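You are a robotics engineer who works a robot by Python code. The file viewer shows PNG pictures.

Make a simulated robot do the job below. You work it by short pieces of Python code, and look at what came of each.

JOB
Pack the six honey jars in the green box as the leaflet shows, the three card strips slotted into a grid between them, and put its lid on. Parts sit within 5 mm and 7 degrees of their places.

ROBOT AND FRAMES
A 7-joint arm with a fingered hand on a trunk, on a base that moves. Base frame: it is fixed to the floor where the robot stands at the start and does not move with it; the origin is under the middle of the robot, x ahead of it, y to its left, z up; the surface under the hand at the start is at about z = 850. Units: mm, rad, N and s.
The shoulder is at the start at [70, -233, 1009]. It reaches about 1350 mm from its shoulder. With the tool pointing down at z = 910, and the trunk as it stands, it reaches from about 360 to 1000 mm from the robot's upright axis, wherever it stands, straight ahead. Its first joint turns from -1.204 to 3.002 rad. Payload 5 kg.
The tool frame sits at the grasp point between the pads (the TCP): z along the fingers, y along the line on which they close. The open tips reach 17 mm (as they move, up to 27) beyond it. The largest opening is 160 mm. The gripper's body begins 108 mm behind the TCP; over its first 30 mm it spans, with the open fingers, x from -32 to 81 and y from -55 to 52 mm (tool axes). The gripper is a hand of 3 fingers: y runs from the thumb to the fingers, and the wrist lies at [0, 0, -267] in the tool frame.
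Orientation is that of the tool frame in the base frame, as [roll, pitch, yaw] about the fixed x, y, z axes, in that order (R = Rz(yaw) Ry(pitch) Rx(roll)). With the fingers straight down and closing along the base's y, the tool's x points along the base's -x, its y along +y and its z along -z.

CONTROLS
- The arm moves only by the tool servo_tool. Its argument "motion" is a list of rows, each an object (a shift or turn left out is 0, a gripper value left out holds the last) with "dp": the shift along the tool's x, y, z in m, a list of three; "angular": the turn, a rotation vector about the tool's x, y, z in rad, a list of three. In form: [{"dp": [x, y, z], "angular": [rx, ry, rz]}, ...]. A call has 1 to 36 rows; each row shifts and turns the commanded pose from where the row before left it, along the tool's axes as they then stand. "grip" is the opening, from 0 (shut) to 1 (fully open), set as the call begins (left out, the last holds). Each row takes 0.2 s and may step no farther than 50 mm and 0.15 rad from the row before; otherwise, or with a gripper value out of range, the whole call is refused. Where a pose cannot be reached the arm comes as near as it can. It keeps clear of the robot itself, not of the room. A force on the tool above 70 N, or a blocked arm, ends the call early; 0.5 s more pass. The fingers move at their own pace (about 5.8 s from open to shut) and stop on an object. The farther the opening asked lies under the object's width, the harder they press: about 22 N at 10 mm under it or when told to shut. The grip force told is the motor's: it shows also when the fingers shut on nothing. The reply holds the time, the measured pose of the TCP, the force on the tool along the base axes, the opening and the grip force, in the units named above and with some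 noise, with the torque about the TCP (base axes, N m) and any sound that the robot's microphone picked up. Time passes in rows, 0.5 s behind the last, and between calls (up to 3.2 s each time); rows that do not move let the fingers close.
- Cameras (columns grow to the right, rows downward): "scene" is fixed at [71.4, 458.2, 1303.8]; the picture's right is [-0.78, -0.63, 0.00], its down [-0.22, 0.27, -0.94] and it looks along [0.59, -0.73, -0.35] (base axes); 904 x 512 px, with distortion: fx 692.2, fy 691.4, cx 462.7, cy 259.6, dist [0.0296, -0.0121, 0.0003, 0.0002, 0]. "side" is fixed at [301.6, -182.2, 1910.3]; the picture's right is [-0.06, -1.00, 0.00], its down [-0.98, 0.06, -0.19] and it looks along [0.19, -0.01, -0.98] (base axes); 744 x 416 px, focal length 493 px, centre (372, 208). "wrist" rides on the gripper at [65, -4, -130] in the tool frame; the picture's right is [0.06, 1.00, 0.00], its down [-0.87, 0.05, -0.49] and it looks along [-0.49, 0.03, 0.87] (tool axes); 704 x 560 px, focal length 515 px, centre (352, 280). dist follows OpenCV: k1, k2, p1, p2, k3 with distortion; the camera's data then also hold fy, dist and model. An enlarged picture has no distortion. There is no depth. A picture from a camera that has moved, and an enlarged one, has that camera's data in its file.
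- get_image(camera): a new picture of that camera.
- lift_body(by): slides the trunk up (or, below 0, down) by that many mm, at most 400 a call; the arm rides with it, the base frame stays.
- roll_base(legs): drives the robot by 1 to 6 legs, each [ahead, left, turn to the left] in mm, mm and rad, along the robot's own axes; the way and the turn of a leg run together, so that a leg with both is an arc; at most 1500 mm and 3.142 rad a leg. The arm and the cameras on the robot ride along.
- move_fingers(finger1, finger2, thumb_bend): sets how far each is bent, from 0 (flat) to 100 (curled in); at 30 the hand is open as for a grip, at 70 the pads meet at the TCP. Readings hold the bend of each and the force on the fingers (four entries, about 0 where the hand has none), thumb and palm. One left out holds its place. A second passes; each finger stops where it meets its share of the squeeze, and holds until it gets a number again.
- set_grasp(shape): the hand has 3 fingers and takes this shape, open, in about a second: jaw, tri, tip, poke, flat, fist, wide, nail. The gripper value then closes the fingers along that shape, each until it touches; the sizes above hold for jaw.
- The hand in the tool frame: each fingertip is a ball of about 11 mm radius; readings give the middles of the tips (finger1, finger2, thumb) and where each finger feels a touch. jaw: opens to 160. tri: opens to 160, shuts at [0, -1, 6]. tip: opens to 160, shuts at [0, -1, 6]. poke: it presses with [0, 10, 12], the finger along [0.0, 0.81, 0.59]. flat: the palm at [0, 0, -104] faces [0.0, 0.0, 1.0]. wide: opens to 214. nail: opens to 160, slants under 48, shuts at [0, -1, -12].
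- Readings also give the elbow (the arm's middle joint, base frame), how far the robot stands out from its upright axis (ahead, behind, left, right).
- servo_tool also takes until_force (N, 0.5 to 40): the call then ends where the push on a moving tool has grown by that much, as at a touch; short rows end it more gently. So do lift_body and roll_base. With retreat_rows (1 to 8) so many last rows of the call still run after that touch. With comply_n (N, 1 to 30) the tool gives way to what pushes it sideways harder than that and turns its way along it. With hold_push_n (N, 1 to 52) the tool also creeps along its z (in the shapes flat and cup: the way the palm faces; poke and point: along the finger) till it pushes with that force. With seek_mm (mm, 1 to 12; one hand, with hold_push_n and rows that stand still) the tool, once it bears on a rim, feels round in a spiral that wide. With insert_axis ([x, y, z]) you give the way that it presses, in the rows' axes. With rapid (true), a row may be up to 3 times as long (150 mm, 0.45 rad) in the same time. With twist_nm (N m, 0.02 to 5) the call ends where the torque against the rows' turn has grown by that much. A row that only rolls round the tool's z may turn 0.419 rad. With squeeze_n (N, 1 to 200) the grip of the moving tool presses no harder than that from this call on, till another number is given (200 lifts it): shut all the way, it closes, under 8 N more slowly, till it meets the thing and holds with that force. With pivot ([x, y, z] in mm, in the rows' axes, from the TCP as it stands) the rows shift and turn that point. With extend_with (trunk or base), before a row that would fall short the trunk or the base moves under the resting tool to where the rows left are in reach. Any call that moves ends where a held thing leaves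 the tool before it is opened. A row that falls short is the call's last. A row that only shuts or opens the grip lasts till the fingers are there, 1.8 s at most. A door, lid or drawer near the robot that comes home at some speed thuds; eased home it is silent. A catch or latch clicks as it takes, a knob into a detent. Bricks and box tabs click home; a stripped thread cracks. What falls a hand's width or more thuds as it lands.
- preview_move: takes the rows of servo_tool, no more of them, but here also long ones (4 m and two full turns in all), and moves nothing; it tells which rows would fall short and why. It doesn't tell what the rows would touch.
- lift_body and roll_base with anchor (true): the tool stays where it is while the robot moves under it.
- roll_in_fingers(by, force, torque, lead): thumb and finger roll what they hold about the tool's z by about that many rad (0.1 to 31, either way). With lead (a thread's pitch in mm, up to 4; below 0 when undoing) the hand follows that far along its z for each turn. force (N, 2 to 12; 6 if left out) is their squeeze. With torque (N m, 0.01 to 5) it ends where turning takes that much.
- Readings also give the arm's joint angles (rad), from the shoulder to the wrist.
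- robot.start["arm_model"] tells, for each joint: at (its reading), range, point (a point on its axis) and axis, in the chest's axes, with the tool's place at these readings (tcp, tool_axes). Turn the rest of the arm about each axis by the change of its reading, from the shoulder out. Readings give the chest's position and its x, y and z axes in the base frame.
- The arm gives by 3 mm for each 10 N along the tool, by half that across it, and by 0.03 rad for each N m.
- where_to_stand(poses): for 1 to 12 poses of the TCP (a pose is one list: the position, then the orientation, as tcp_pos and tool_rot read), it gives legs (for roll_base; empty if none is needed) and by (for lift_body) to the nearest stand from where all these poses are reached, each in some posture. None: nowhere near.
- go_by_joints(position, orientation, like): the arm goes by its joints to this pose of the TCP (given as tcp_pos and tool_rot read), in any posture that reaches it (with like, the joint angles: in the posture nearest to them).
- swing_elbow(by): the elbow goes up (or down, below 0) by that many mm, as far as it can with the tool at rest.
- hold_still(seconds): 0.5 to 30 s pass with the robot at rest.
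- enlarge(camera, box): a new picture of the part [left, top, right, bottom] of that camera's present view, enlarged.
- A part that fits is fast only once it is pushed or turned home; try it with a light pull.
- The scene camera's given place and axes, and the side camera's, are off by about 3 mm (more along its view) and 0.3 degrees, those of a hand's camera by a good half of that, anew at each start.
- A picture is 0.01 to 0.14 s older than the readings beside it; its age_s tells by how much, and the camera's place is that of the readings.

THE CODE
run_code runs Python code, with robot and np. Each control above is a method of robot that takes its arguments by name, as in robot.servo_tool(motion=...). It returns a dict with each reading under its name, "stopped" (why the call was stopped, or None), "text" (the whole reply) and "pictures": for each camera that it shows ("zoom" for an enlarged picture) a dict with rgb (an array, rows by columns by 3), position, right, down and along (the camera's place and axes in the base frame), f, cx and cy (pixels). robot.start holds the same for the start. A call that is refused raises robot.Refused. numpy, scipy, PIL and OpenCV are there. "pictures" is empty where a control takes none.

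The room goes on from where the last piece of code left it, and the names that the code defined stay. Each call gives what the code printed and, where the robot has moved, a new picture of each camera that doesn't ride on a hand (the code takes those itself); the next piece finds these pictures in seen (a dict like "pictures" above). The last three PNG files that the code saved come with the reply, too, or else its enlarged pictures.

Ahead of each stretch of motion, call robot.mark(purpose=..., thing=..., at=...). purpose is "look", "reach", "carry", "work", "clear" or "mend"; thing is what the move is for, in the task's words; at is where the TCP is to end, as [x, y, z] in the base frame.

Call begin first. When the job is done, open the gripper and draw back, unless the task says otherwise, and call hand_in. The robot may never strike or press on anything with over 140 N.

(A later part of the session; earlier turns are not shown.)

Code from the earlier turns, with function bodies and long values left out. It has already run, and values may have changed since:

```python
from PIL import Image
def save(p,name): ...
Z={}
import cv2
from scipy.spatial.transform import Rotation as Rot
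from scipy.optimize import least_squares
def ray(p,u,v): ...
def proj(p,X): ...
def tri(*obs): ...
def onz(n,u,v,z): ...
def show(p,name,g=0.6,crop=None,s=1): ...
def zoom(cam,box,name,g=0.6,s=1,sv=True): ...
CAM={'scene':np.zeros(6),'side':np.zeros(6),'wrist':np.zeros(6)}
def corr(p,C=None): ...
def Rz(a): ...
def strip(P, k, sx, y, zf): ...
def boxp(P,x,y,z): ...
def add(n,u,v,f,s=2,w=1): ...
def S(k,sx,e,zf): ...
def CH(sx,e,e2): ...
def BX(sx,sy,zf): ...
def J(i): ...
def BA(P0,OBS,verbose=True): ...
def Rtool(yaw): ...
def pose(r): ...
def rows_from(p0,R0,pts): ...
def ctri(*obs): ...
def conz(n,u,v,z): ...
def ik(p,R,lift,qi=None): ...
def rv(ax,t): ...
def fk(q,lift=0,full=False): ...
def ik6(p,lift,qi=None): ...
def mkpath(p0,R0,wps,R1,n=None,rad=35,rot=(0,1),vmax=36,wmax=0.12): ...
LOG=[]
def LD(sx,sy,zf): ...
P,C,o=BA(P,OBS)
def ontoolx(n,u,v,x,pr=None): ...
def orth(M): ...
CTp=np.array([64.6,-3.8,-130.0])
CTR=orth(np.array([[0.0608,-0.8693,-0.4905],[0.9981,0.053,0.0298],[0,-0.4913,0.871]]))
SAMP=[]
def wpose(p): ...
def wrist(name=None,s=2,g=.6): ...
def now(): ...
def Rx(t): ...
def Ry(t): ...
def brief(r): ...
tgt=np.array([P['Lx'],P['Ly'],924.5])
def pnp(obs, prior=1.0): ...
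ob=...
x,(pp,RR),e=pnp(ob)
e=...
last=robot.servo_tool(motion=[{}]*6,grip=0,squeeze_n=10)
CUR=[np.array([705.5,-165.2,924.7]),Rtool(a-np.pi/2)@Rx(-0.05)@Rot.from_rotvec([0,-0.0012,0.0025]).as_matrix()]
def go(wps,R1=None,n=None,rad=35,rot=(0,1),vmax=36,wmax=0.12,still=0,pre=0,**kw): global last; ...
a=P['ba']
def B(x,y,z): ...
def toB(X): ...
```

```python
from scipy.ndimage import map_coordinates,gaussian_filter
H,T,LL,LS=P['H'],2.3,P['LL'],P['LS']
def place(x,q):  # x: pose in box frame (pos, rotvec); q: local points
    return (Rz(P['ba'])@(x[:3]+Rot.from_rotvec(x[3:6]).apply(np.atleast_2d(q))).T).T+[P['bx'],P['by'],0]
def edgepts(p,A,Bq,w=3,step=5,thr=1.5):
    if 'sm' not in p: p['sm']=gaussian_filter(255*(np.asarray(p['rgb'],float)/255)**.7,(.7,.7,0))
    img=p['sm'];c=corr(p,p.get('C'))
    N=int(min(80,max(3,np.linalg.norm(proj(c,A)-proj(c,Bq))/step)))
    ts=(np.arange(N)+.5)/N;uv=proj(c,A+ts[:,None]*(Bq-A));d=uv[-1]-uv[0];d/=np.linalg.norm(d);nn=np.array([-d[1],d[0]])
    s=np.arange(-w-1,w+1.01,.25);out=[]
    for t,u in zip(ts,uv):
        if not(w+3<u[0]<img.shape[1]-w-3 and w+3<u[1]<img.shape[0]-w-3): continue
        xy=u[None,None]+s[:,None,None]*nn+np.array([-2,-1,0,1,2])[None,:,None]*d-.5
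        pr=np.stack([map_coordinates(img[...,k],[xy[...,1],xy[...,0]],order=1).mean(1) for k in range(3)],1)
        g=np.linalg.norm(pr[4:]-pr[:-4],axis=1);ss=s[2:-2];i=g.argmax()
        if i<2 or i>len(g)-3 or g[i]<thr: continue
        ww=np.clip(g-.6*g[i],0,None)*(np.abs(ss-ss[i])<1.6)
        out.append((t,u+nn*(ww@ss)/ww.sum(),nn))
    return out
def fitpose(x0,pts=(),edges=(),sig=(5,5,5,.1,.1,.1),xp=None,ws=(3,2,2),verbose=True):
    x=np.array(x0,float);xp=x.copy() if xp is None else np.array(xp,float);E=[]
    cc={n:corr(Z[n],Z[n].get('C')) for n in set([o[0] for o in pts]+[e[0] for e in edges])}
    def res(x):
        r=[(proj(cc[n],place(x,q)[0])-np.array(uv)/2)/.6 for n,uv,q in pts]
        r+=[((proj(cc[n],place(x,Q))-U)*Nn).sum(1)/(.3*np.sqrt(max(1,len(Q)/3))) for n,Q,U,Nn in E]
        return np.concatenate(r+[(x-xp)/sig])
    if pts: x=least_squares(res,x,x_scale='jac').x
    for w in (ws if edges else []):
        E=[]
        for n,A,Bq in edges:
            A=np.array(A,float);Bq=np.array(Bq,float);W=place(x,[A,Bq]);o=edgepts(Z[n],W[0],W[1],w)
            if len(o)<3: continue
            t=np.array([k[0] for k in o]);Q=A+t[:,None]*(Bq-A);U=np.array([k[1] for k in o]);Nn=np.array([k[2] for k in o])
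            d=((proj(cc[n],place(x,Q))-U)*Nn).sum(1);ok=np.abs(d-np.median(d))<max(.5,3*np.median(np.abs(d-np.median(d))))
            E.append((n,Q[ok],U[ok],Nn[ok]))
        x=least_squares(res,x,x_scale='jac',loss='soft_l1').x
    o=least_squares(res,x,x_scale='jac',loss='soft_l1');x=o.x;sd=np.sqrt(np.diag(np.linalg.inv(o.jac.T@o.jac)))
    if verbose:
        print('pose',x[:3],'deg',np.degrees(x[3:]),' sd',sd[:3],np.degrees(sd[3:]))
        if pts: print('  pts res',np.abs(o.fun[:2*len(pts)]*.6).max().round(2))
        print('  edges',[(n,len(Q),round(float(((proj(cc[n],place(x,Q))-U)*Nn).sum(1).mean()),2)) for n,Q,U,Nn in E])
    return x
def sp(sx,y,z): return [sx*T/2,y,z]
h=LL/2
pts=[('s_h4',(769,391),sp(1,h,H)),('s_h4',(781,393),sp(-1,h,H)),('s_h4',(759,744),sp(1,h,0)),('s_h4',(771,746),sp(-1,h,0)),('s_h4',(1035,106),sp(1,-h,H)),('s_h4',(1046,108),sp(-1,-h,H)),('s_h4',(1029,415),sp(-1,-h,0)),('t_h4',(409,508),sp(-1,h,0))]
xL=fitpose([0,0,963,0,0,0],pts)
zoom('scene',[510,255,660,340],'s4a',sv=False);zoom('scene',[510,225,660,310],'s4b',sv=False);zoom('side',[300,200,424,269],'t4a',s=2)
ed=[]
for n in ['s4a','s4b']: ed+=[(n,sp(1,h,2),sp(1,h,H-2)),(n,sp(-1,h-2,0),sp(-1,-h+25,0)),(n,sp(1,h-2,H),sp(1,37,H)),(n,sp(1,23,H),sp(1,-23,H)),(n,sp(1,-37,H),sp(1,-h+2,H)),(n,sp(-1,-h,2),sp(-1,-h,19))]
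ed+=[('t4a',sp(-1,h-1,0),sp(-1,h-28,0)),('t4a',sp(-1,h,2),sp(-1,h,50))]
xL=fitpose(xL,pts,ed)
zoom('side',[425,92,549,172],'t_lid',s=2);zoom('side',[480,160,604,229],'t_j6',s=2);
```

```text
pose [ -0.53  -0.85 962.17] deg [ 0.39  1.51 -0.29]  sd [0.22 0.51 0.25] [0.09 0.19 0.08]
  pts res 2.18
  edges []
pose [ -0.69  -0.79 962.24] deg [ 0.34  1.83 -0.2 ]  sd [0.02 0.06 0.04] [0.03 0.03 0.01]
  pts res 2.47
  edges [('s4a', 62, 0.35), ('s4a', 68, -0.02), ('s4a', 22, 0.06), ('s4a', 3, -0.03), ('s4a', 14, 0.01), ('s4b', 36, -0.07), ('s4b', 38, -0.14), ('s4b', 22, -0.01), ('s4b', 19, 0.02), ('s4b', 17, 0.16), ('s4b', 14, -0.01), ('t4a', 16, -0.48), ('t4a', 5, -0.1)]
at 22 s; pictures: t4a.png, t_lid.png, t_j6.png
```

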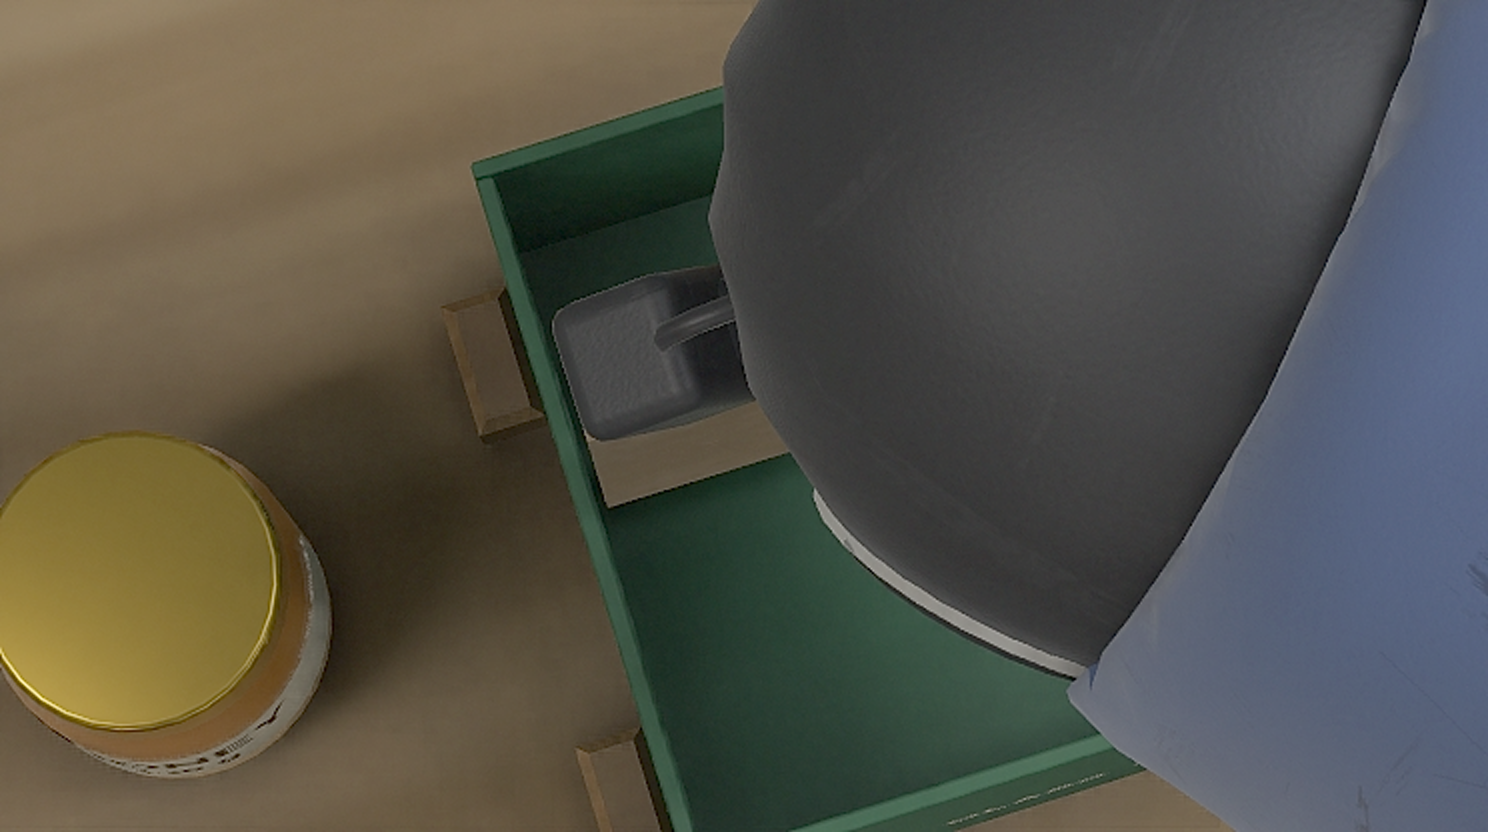

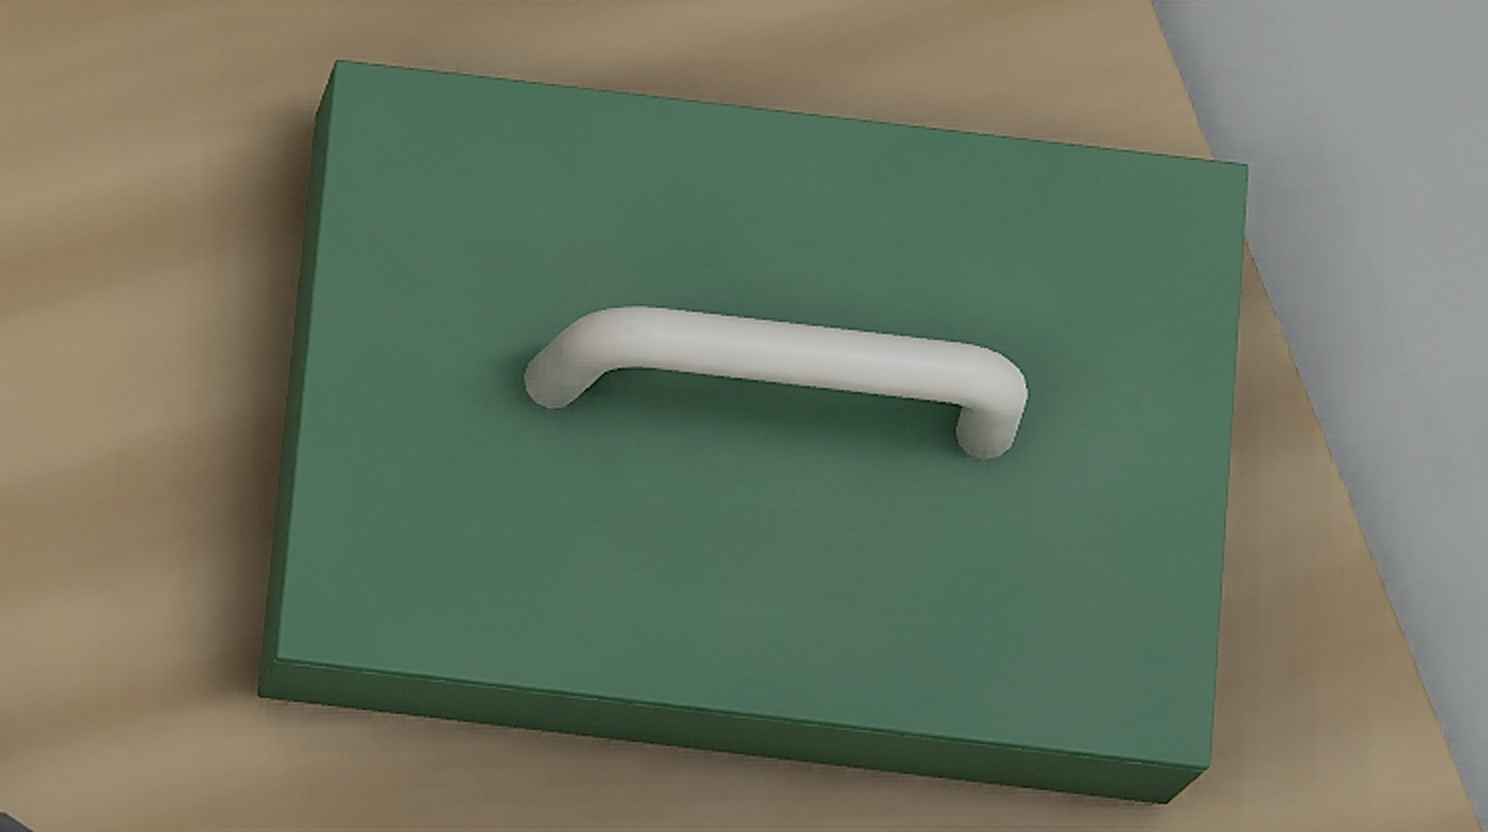

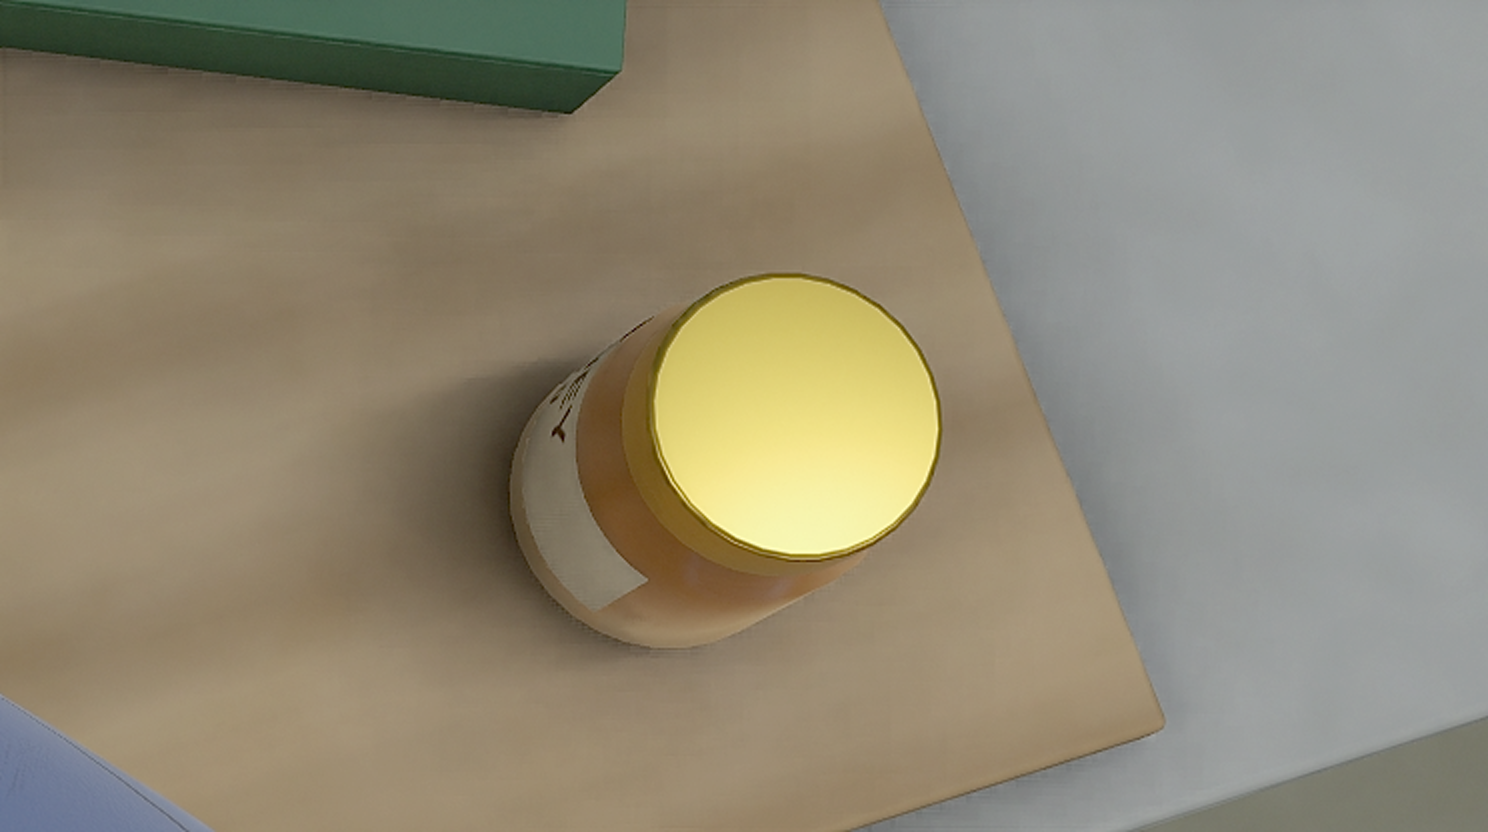

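```python
def hand_for(xc,xd):
    Rc=Rz(P['ba'])@Rot.from_rotvec(xc[3:]).as_matrix();Rd=Rz(P['ba'])@Rot.from_rotvec(xd[3:]).as_matrix()
    D=Rd@Rc.T
    return B(*xd[:3])+D@(CUR[0]-B(*xc[:3])),D@CUR[1]
print('floor',toB(ctri(('t_box6',991/2,125/2),('s_box6',638/2,696/2))[0]))
p1,R1=hand_for(xL,np.array([0,0,954,0,0,0.]));p2,_=hand_for(xL,np.array([0,0,872,0,0,0.]))
robot.mark(purpose='carry',thing='long card strip',at=(p2-[0,0,4]).tolist())
go([p1,p2],R1,rad=2,rot=(0,.1),vmax=6,until_force=4)
wrist('w5'); zoom('scene',[500,280,650,365],'s5',s=2); zoom('side',[300,200,424,269],'t5',s=2);
```

```text
floor [ 58.65 -89.51 869.03]
20 rows
{'stopped': None, 't': 26.9, 'tcp_pos': [441.6, -232.0, 930.1], 'tool_rot': [3.062, 0.003, 1.818], 'ft_force': [-0.3, -0.3, 0.0], 'moment': [0.0, 0.0, 0.03], 'width': 0.4, 'finger_force': 9.7, 'bend': [70.0, 70.0, 71.0], 'finger forces': [4.0, 4.1, 0.1, 0.0, 8.0, 0.0], 'fingertips': [[15.1, 9.7, 6.4], [-13.7, 10.1, 6.1], [0.3, -11.8, 3.2]], 'touch': [[14.2, 1.7, 4.1], [-15.0, 1.1, 5.3], [-0.2, -1.1, 5.6]], 'joint angles': [-0.033, 2.0, -0.073, 2.283, -1.154, 0.187, 2.4]}
  read-tgt [-0.01 -2.25 -1.64] [ 2.38  3.02 -0.08]  cam-tgt [-0.52 -1.23 -0.48] [ 0.95  2.77 -3.4 ]
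at 27 s; pictures: scene, side, w5.png, s5.png, t5.png
```

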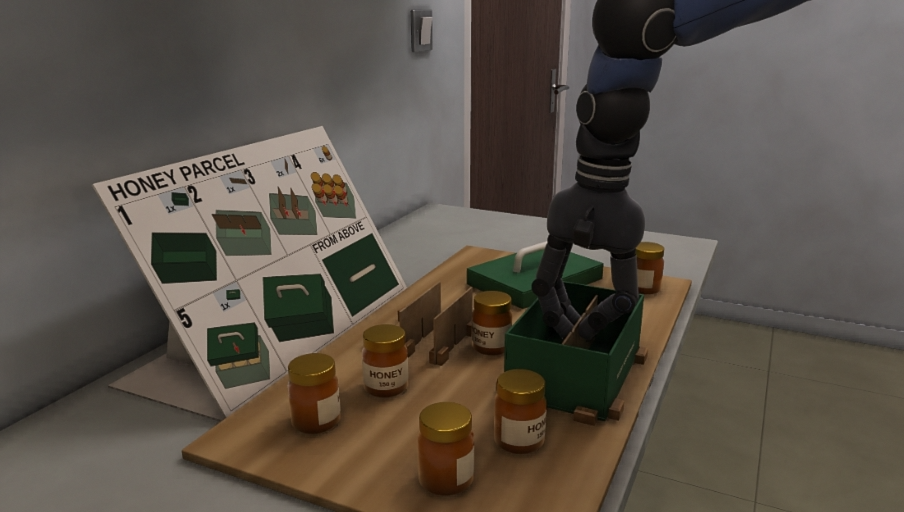

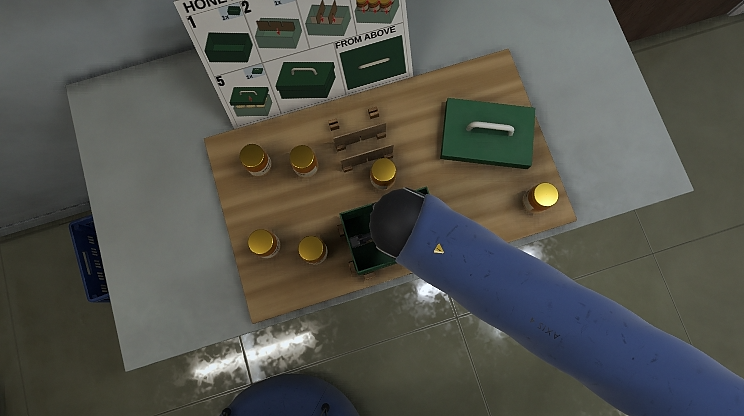

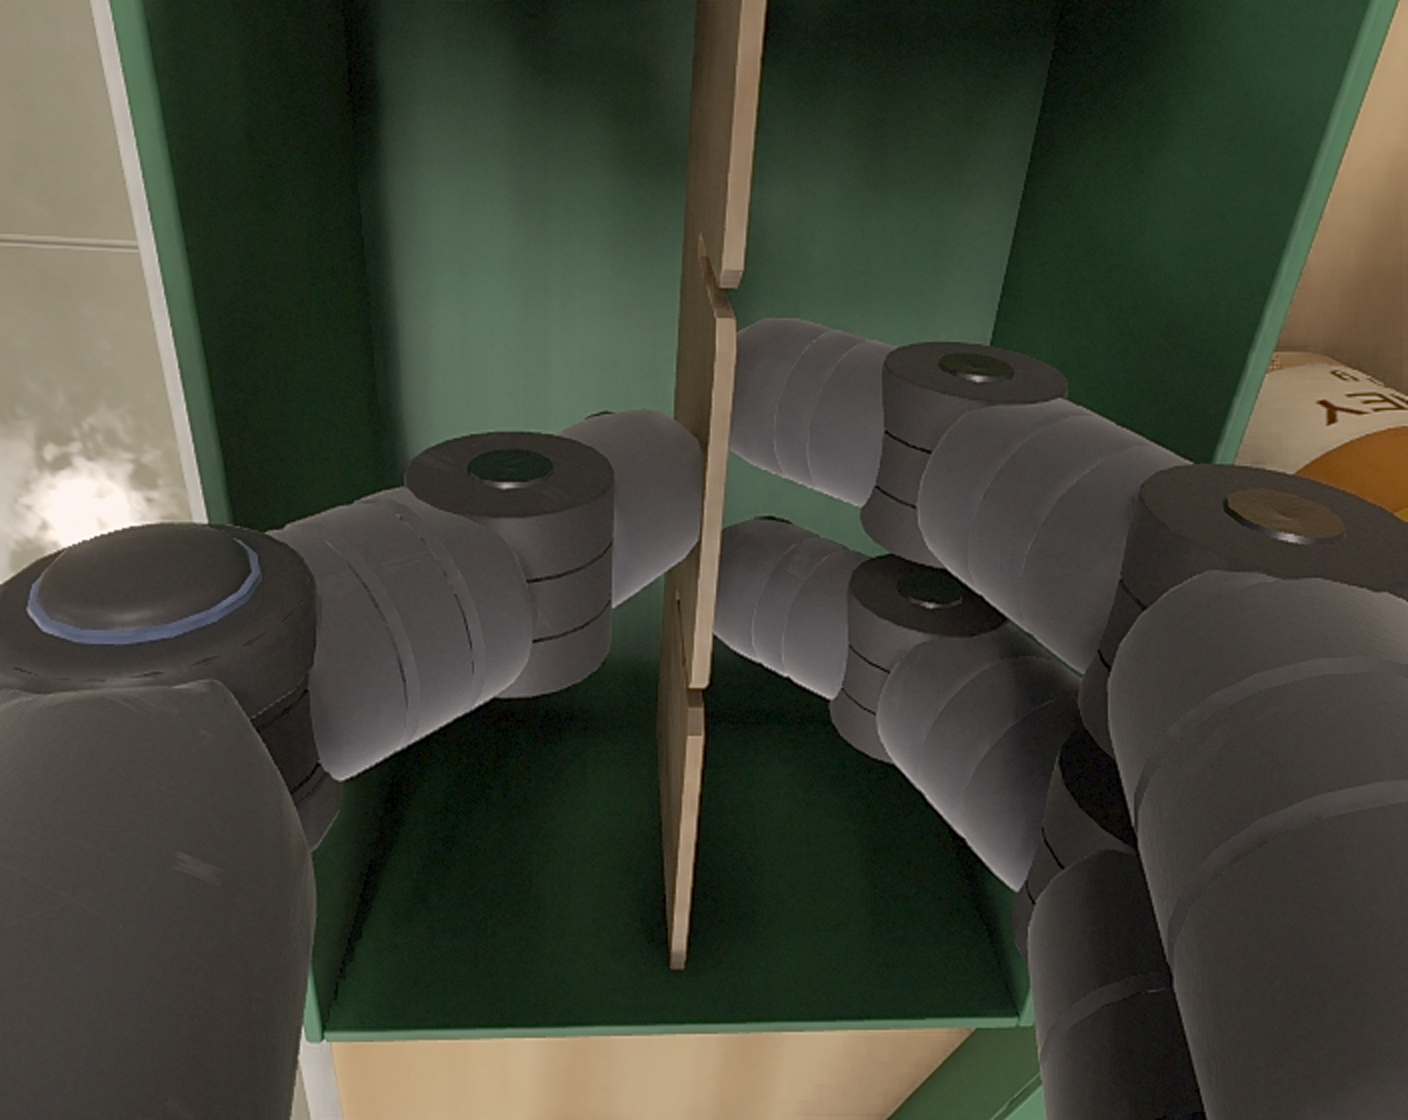

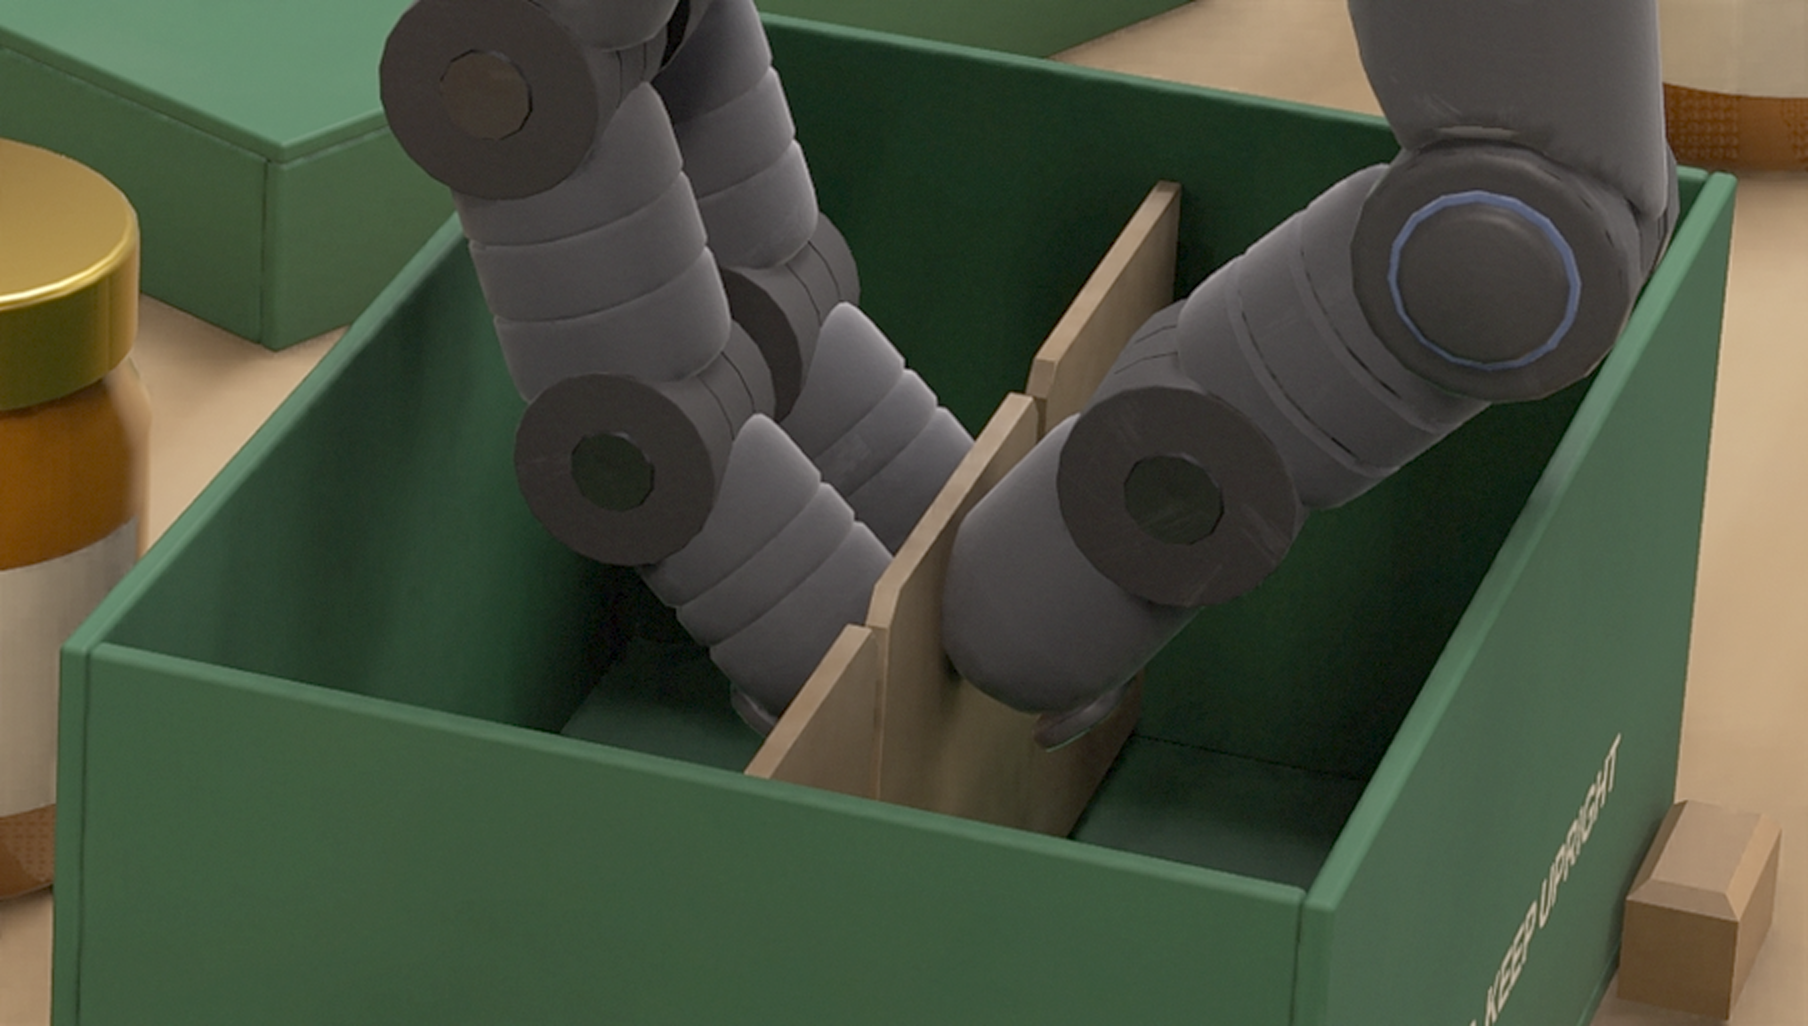

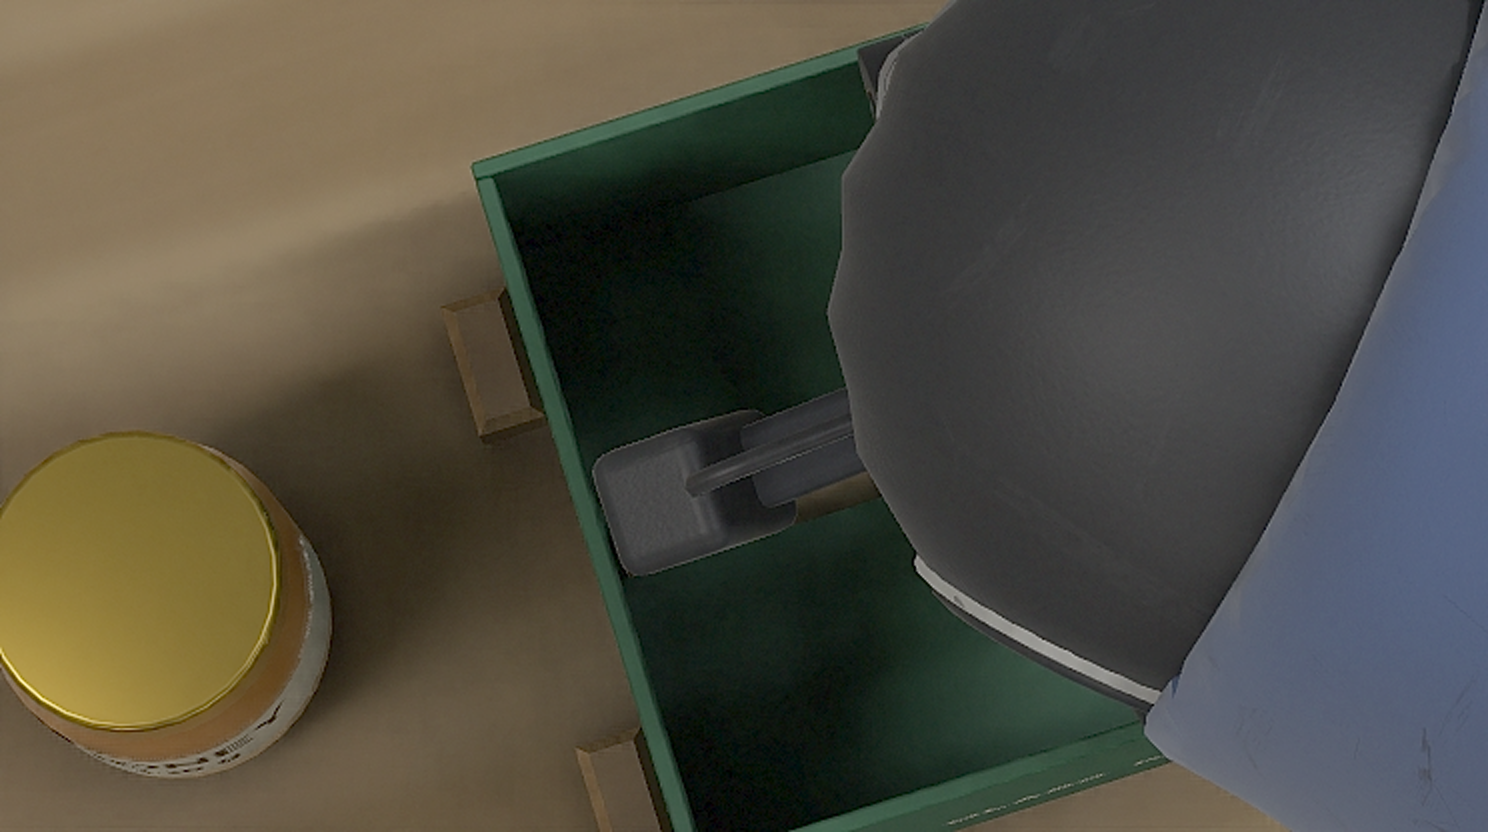

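```python
WT=2.5;bw,bl=P['bW']/2,P['bL']/2;ZR=P['zb']+P['bH'];ZF=P['zb']+WT
def regwrist(names,edges,pts=(),ws=(6,3,2),verbose=True,sig=(1.2,.003)):
    x=np.zeros(6);E=[]
    def res(x):
        C={'wrist':CAM['wrist']+x}
        r=[((proj(corr(Z[n],C),Q)-U)*Nn).sum(1)/(.4*np.sqrt(max(1,len(Q)/3))) for n,Q,U,Nn in E]
        r+=[(proj(corr(Z[n],C),B(*q))-np.array(uv)/2)/.8 for n,uv,q in pts]
        return np.concatenate(r+[x[:3]/sig[0],x[3:]/sig[1]])
    if pts: x=least_squares(res,x,x_scale='jac').x
    for w in ws:
        E=[]
        for n in names:
            Z[n]['C']={'wrist':CAM['wrist']+x}
            for A,Bq in edges:
                A=B(*A);Bq=B(*Bq);o=edgepts(Z[n],A,Bq,w)
                if len(o)<3: continue
                t=np.array([k[0] for k in o]);Q=A+t[:,None]*(Bq-A);U=np.array([k[1] for k in o]);Nn=np.array([k[2] for k in o])
                d=((proj(corr(Z[n],Z[n]['C']),Q)-U)*Nn).sum(1);ok=np.abs(d-np.median(d))<max(.5,3*np.median(np.abs(d-np.median(d))))
                E.append((n,Q[ok],U[ok],Nn[ok]))
        x=least_squares(res,x,x_scale='jac',loss='soft_l1').x
    for n in names: Z[n]['C']={'wrist':CAM['wrist']+x}
    p,R=wpose(corr(Z[names[0]],{'wrist':x}))
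    if verbose:
        print('reg',x[:3],x[3:]*1000,[(len(Q),round(float(((proj(corr(Z[n],Z[n]['C']),Q)-U)*Nn).sum(1).mean()),2)) for n,Q,U,Nn in E])
        print('  hand-CUR (box axes)',Rz(a).T@(p-CUR[0]),1000*Rz(a).T@Rot.from_matrix(R@CUR[1].T).as_rotvec())
    return p,R
def overlay(n,segs,out=None,s=2,g=.55):
    im=(255*(np.asarray(Z[n]['rgb'],float)/255)**g).astype(np.uint8);im=cv2.resize(im,None,fx=s,fy=s,interpolation=cv2.INTER_CUBIC);c=corr(Z[n],Z[n].get('C'))
    for sg in segs:
        uv=proj(c,np.array(sg))*s-.5
        cv2.polylines(im,[np.round(uv*16).astype(np.int32)],False,(255,0,255),1,cv2.LINE_AA,4)
    Image.fromarray(im).save((out or n)+'.png')
e=.25
bed=[((-bw+e,55,ZR-e),(-bw+e,12,ZR-e)),((bw-e,55,ZR-e),(bw-e,18,ZR-e)),((-55,-bl+e,ZR-e),(45,-bl+e,ZR-e)),((bw-WT,45,ZF),(bw-WT,0,ZF)),((-bw+WT,45,ZF),(-bw+WT,-20,ZF))]
regwrist(['w5'],bed,pts=[('w5',(326,1031),(-bw+WT,-bl+WT,ZR)),('w5',(1019,1018),(bw-WT,-bl+WT,ZR))],ws=(4,2,2))
ed=[('s5',sp(1,60,H),sp(1,37,H)),('s5',sp(1,23,H),sp(1,-23,H)),('s5',sp(1,-37,H),sp(1,-h+2,H)),('s5',sp(-1,-h,H-1),sp(-1,-h,H-20)),('w5',sp(-1,55,0),sp(-1,0,0)),('w5',sp(1,60,H),sp(1,37,H)),('w5',sp(1,-37,H),sp(1,-h+2,H)),('w5',sp(-1,-h,10),sp(-1,-h,H-2))]
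pts=[('w5',(670,969),sp(-1,-h,H)),('w5',(685,969),sp(1,-h,H)),('s5',(1160,180),sp(1,-h,H)),('s5',(1181,183),sp(-1,-h,H)),('s5',(848,625),sp(1,34.85,H)),('s5',(870,628),sp(-1,34.85,H))]
xL=fitpose([0,0,872,0,0,0],pts,ed,sig=(2,2,2,.02,.02,.02))
overlay('w5',[[B(*A),B(*Bq)] for A,Bq in bed]+[place(xL,[A,Bq]) for n,A,Bq in ed if n=='w5'],g=.4)
```

```text
reg [1.13 0.24 1.8 ] [-8.84 -5.54 -2.71] [(44, -0.07), (35, -0.03), (59, 0.18), (24, 0.21), (32, -0.07)]
  hand-CUR (box axes) [-0.27 -3.28 -1.31] [-6.68  6.54  2.48]
pose [ -1.37   0.41 873.53] deg [-0.01  0.32  0.25]  sd [0.06 0.23 0.1 ] [0.06 0.06 0.02]
  pts res 4.45
  edges [('s5', 11, 0.03), ('s5', 21, -0.02), ('s5', 20, 0.05), ('s5', 9, -0.13), ('w5', 30, 0.15), ('w5', 22, -0.11), ('w5', 21, 0.14), ('w5', 16, -0.63)]
at 27 s; pictures: w5.png
```

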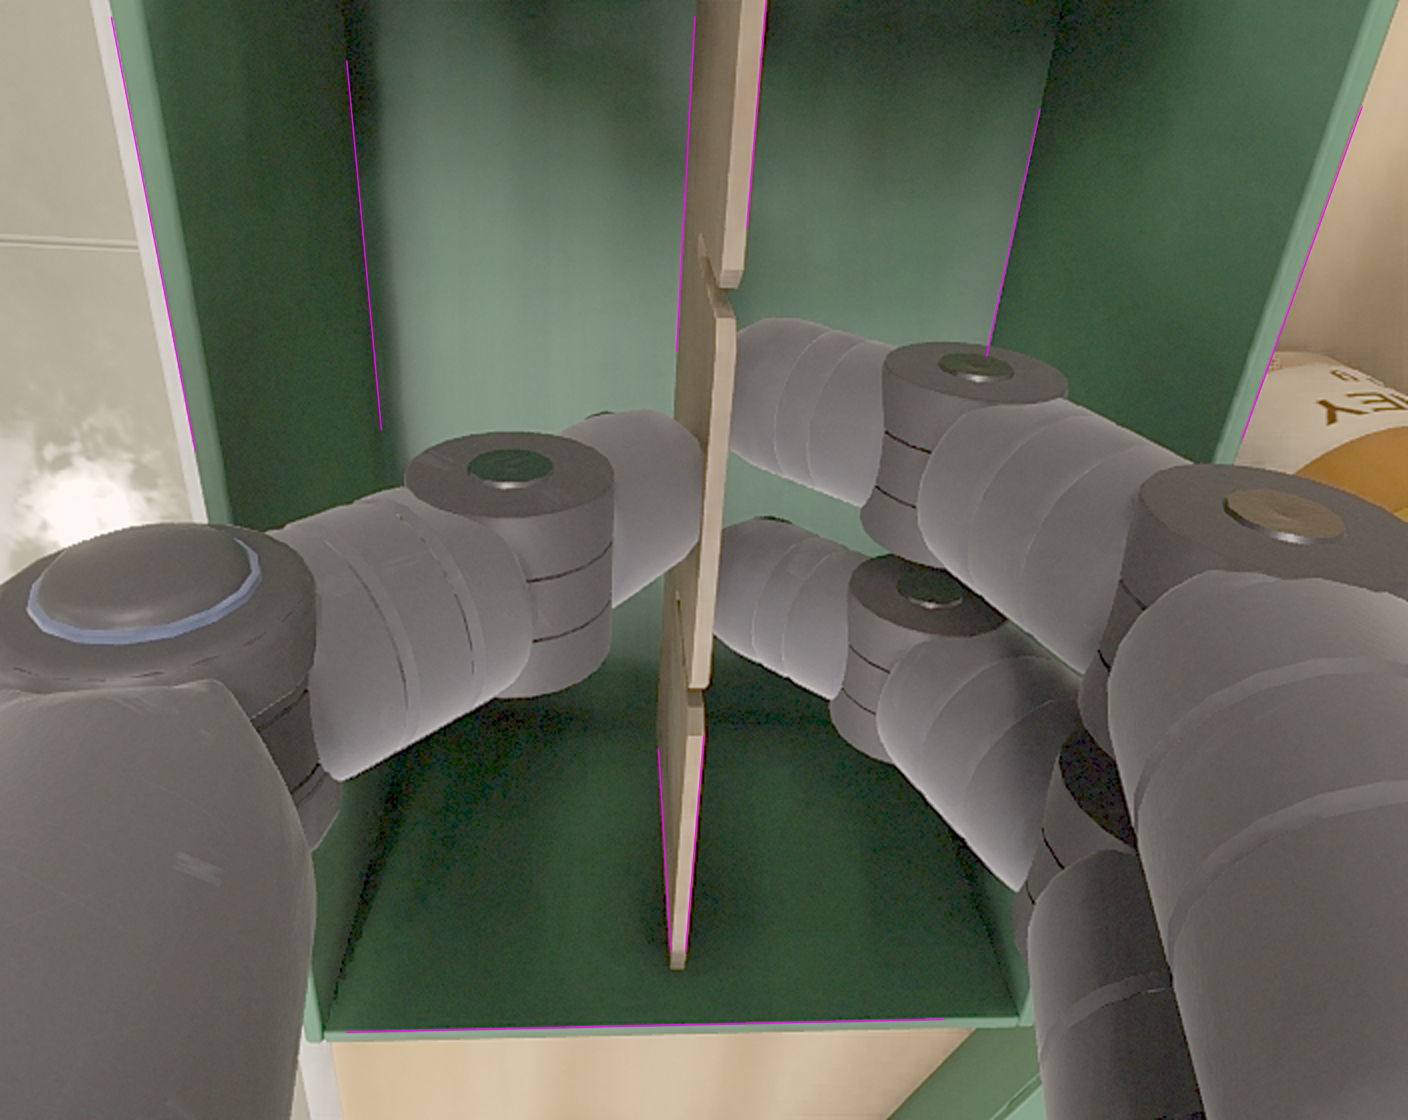

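```python
Z['w5'].pop('C')
print(2*proj(corr(Z['w5']),np.array([B(-bw,-bl,ZR),B(bw,-bl,ZR),B(-bw+WT,-bl+WT,ZR),B(bw-WT,-bl+WT,ZR),B(0,-h,872+H)])))
regwrist(['w5'],bed,pts=[('w5',(307,1043),(-bw,-bl,ZR)),('w5',(1035,1028),(bw,-bl,ZR))],ws=(2,2,2))
xL=fitpose([0,0,872,0,0,0],pts,ed,sig=(2,2,2,.02,.02,.02))
overlay('w5',[[B(*A),B(*Bq)] for A,Bq in bed]+[place(xL,[A,Bq]) for n,A,Bq in ed if n=='w5'],g=.4)
zoom('wrist',[130,420,540,560],'w5b',g=.4,s=2);
```

```text
[[ 310.93 1044.96]
 [1034.51 1025.53]
 [ 325.1  1034.72]
 [1023.97 1016.63]
 [ 683.27  962.33]]
reg [ 1.17 -0.06  1.43] [-2.04 -5.47 -1.76] [(43, -0.05), (33, -0.04), (59, -0.05), (23, 0.11), (30, 0.01)]
  hand-CUR (box axes) [-0.28 -1.96 -1.59] [0.18 6.46 2.24]
pose [ -1.36   0.71 873.61] deg [0.01 0.27 0.24]  sd [0.06 0.21 0.09] [0.06 0.06 0.02]
  pts res 0.87
  edges [('s5', 11, -0.05), ('s5', 21, -0.03), ('s5', 20, 0.14), ('s5', 9, -0.08), ('w5', 30, 0.08), ('w5', 22, 0.04), ('w5', 21, -0.06), ('w5', 17, -0.34)]
at 27 s; pictures: w5.png, w5b.png
```

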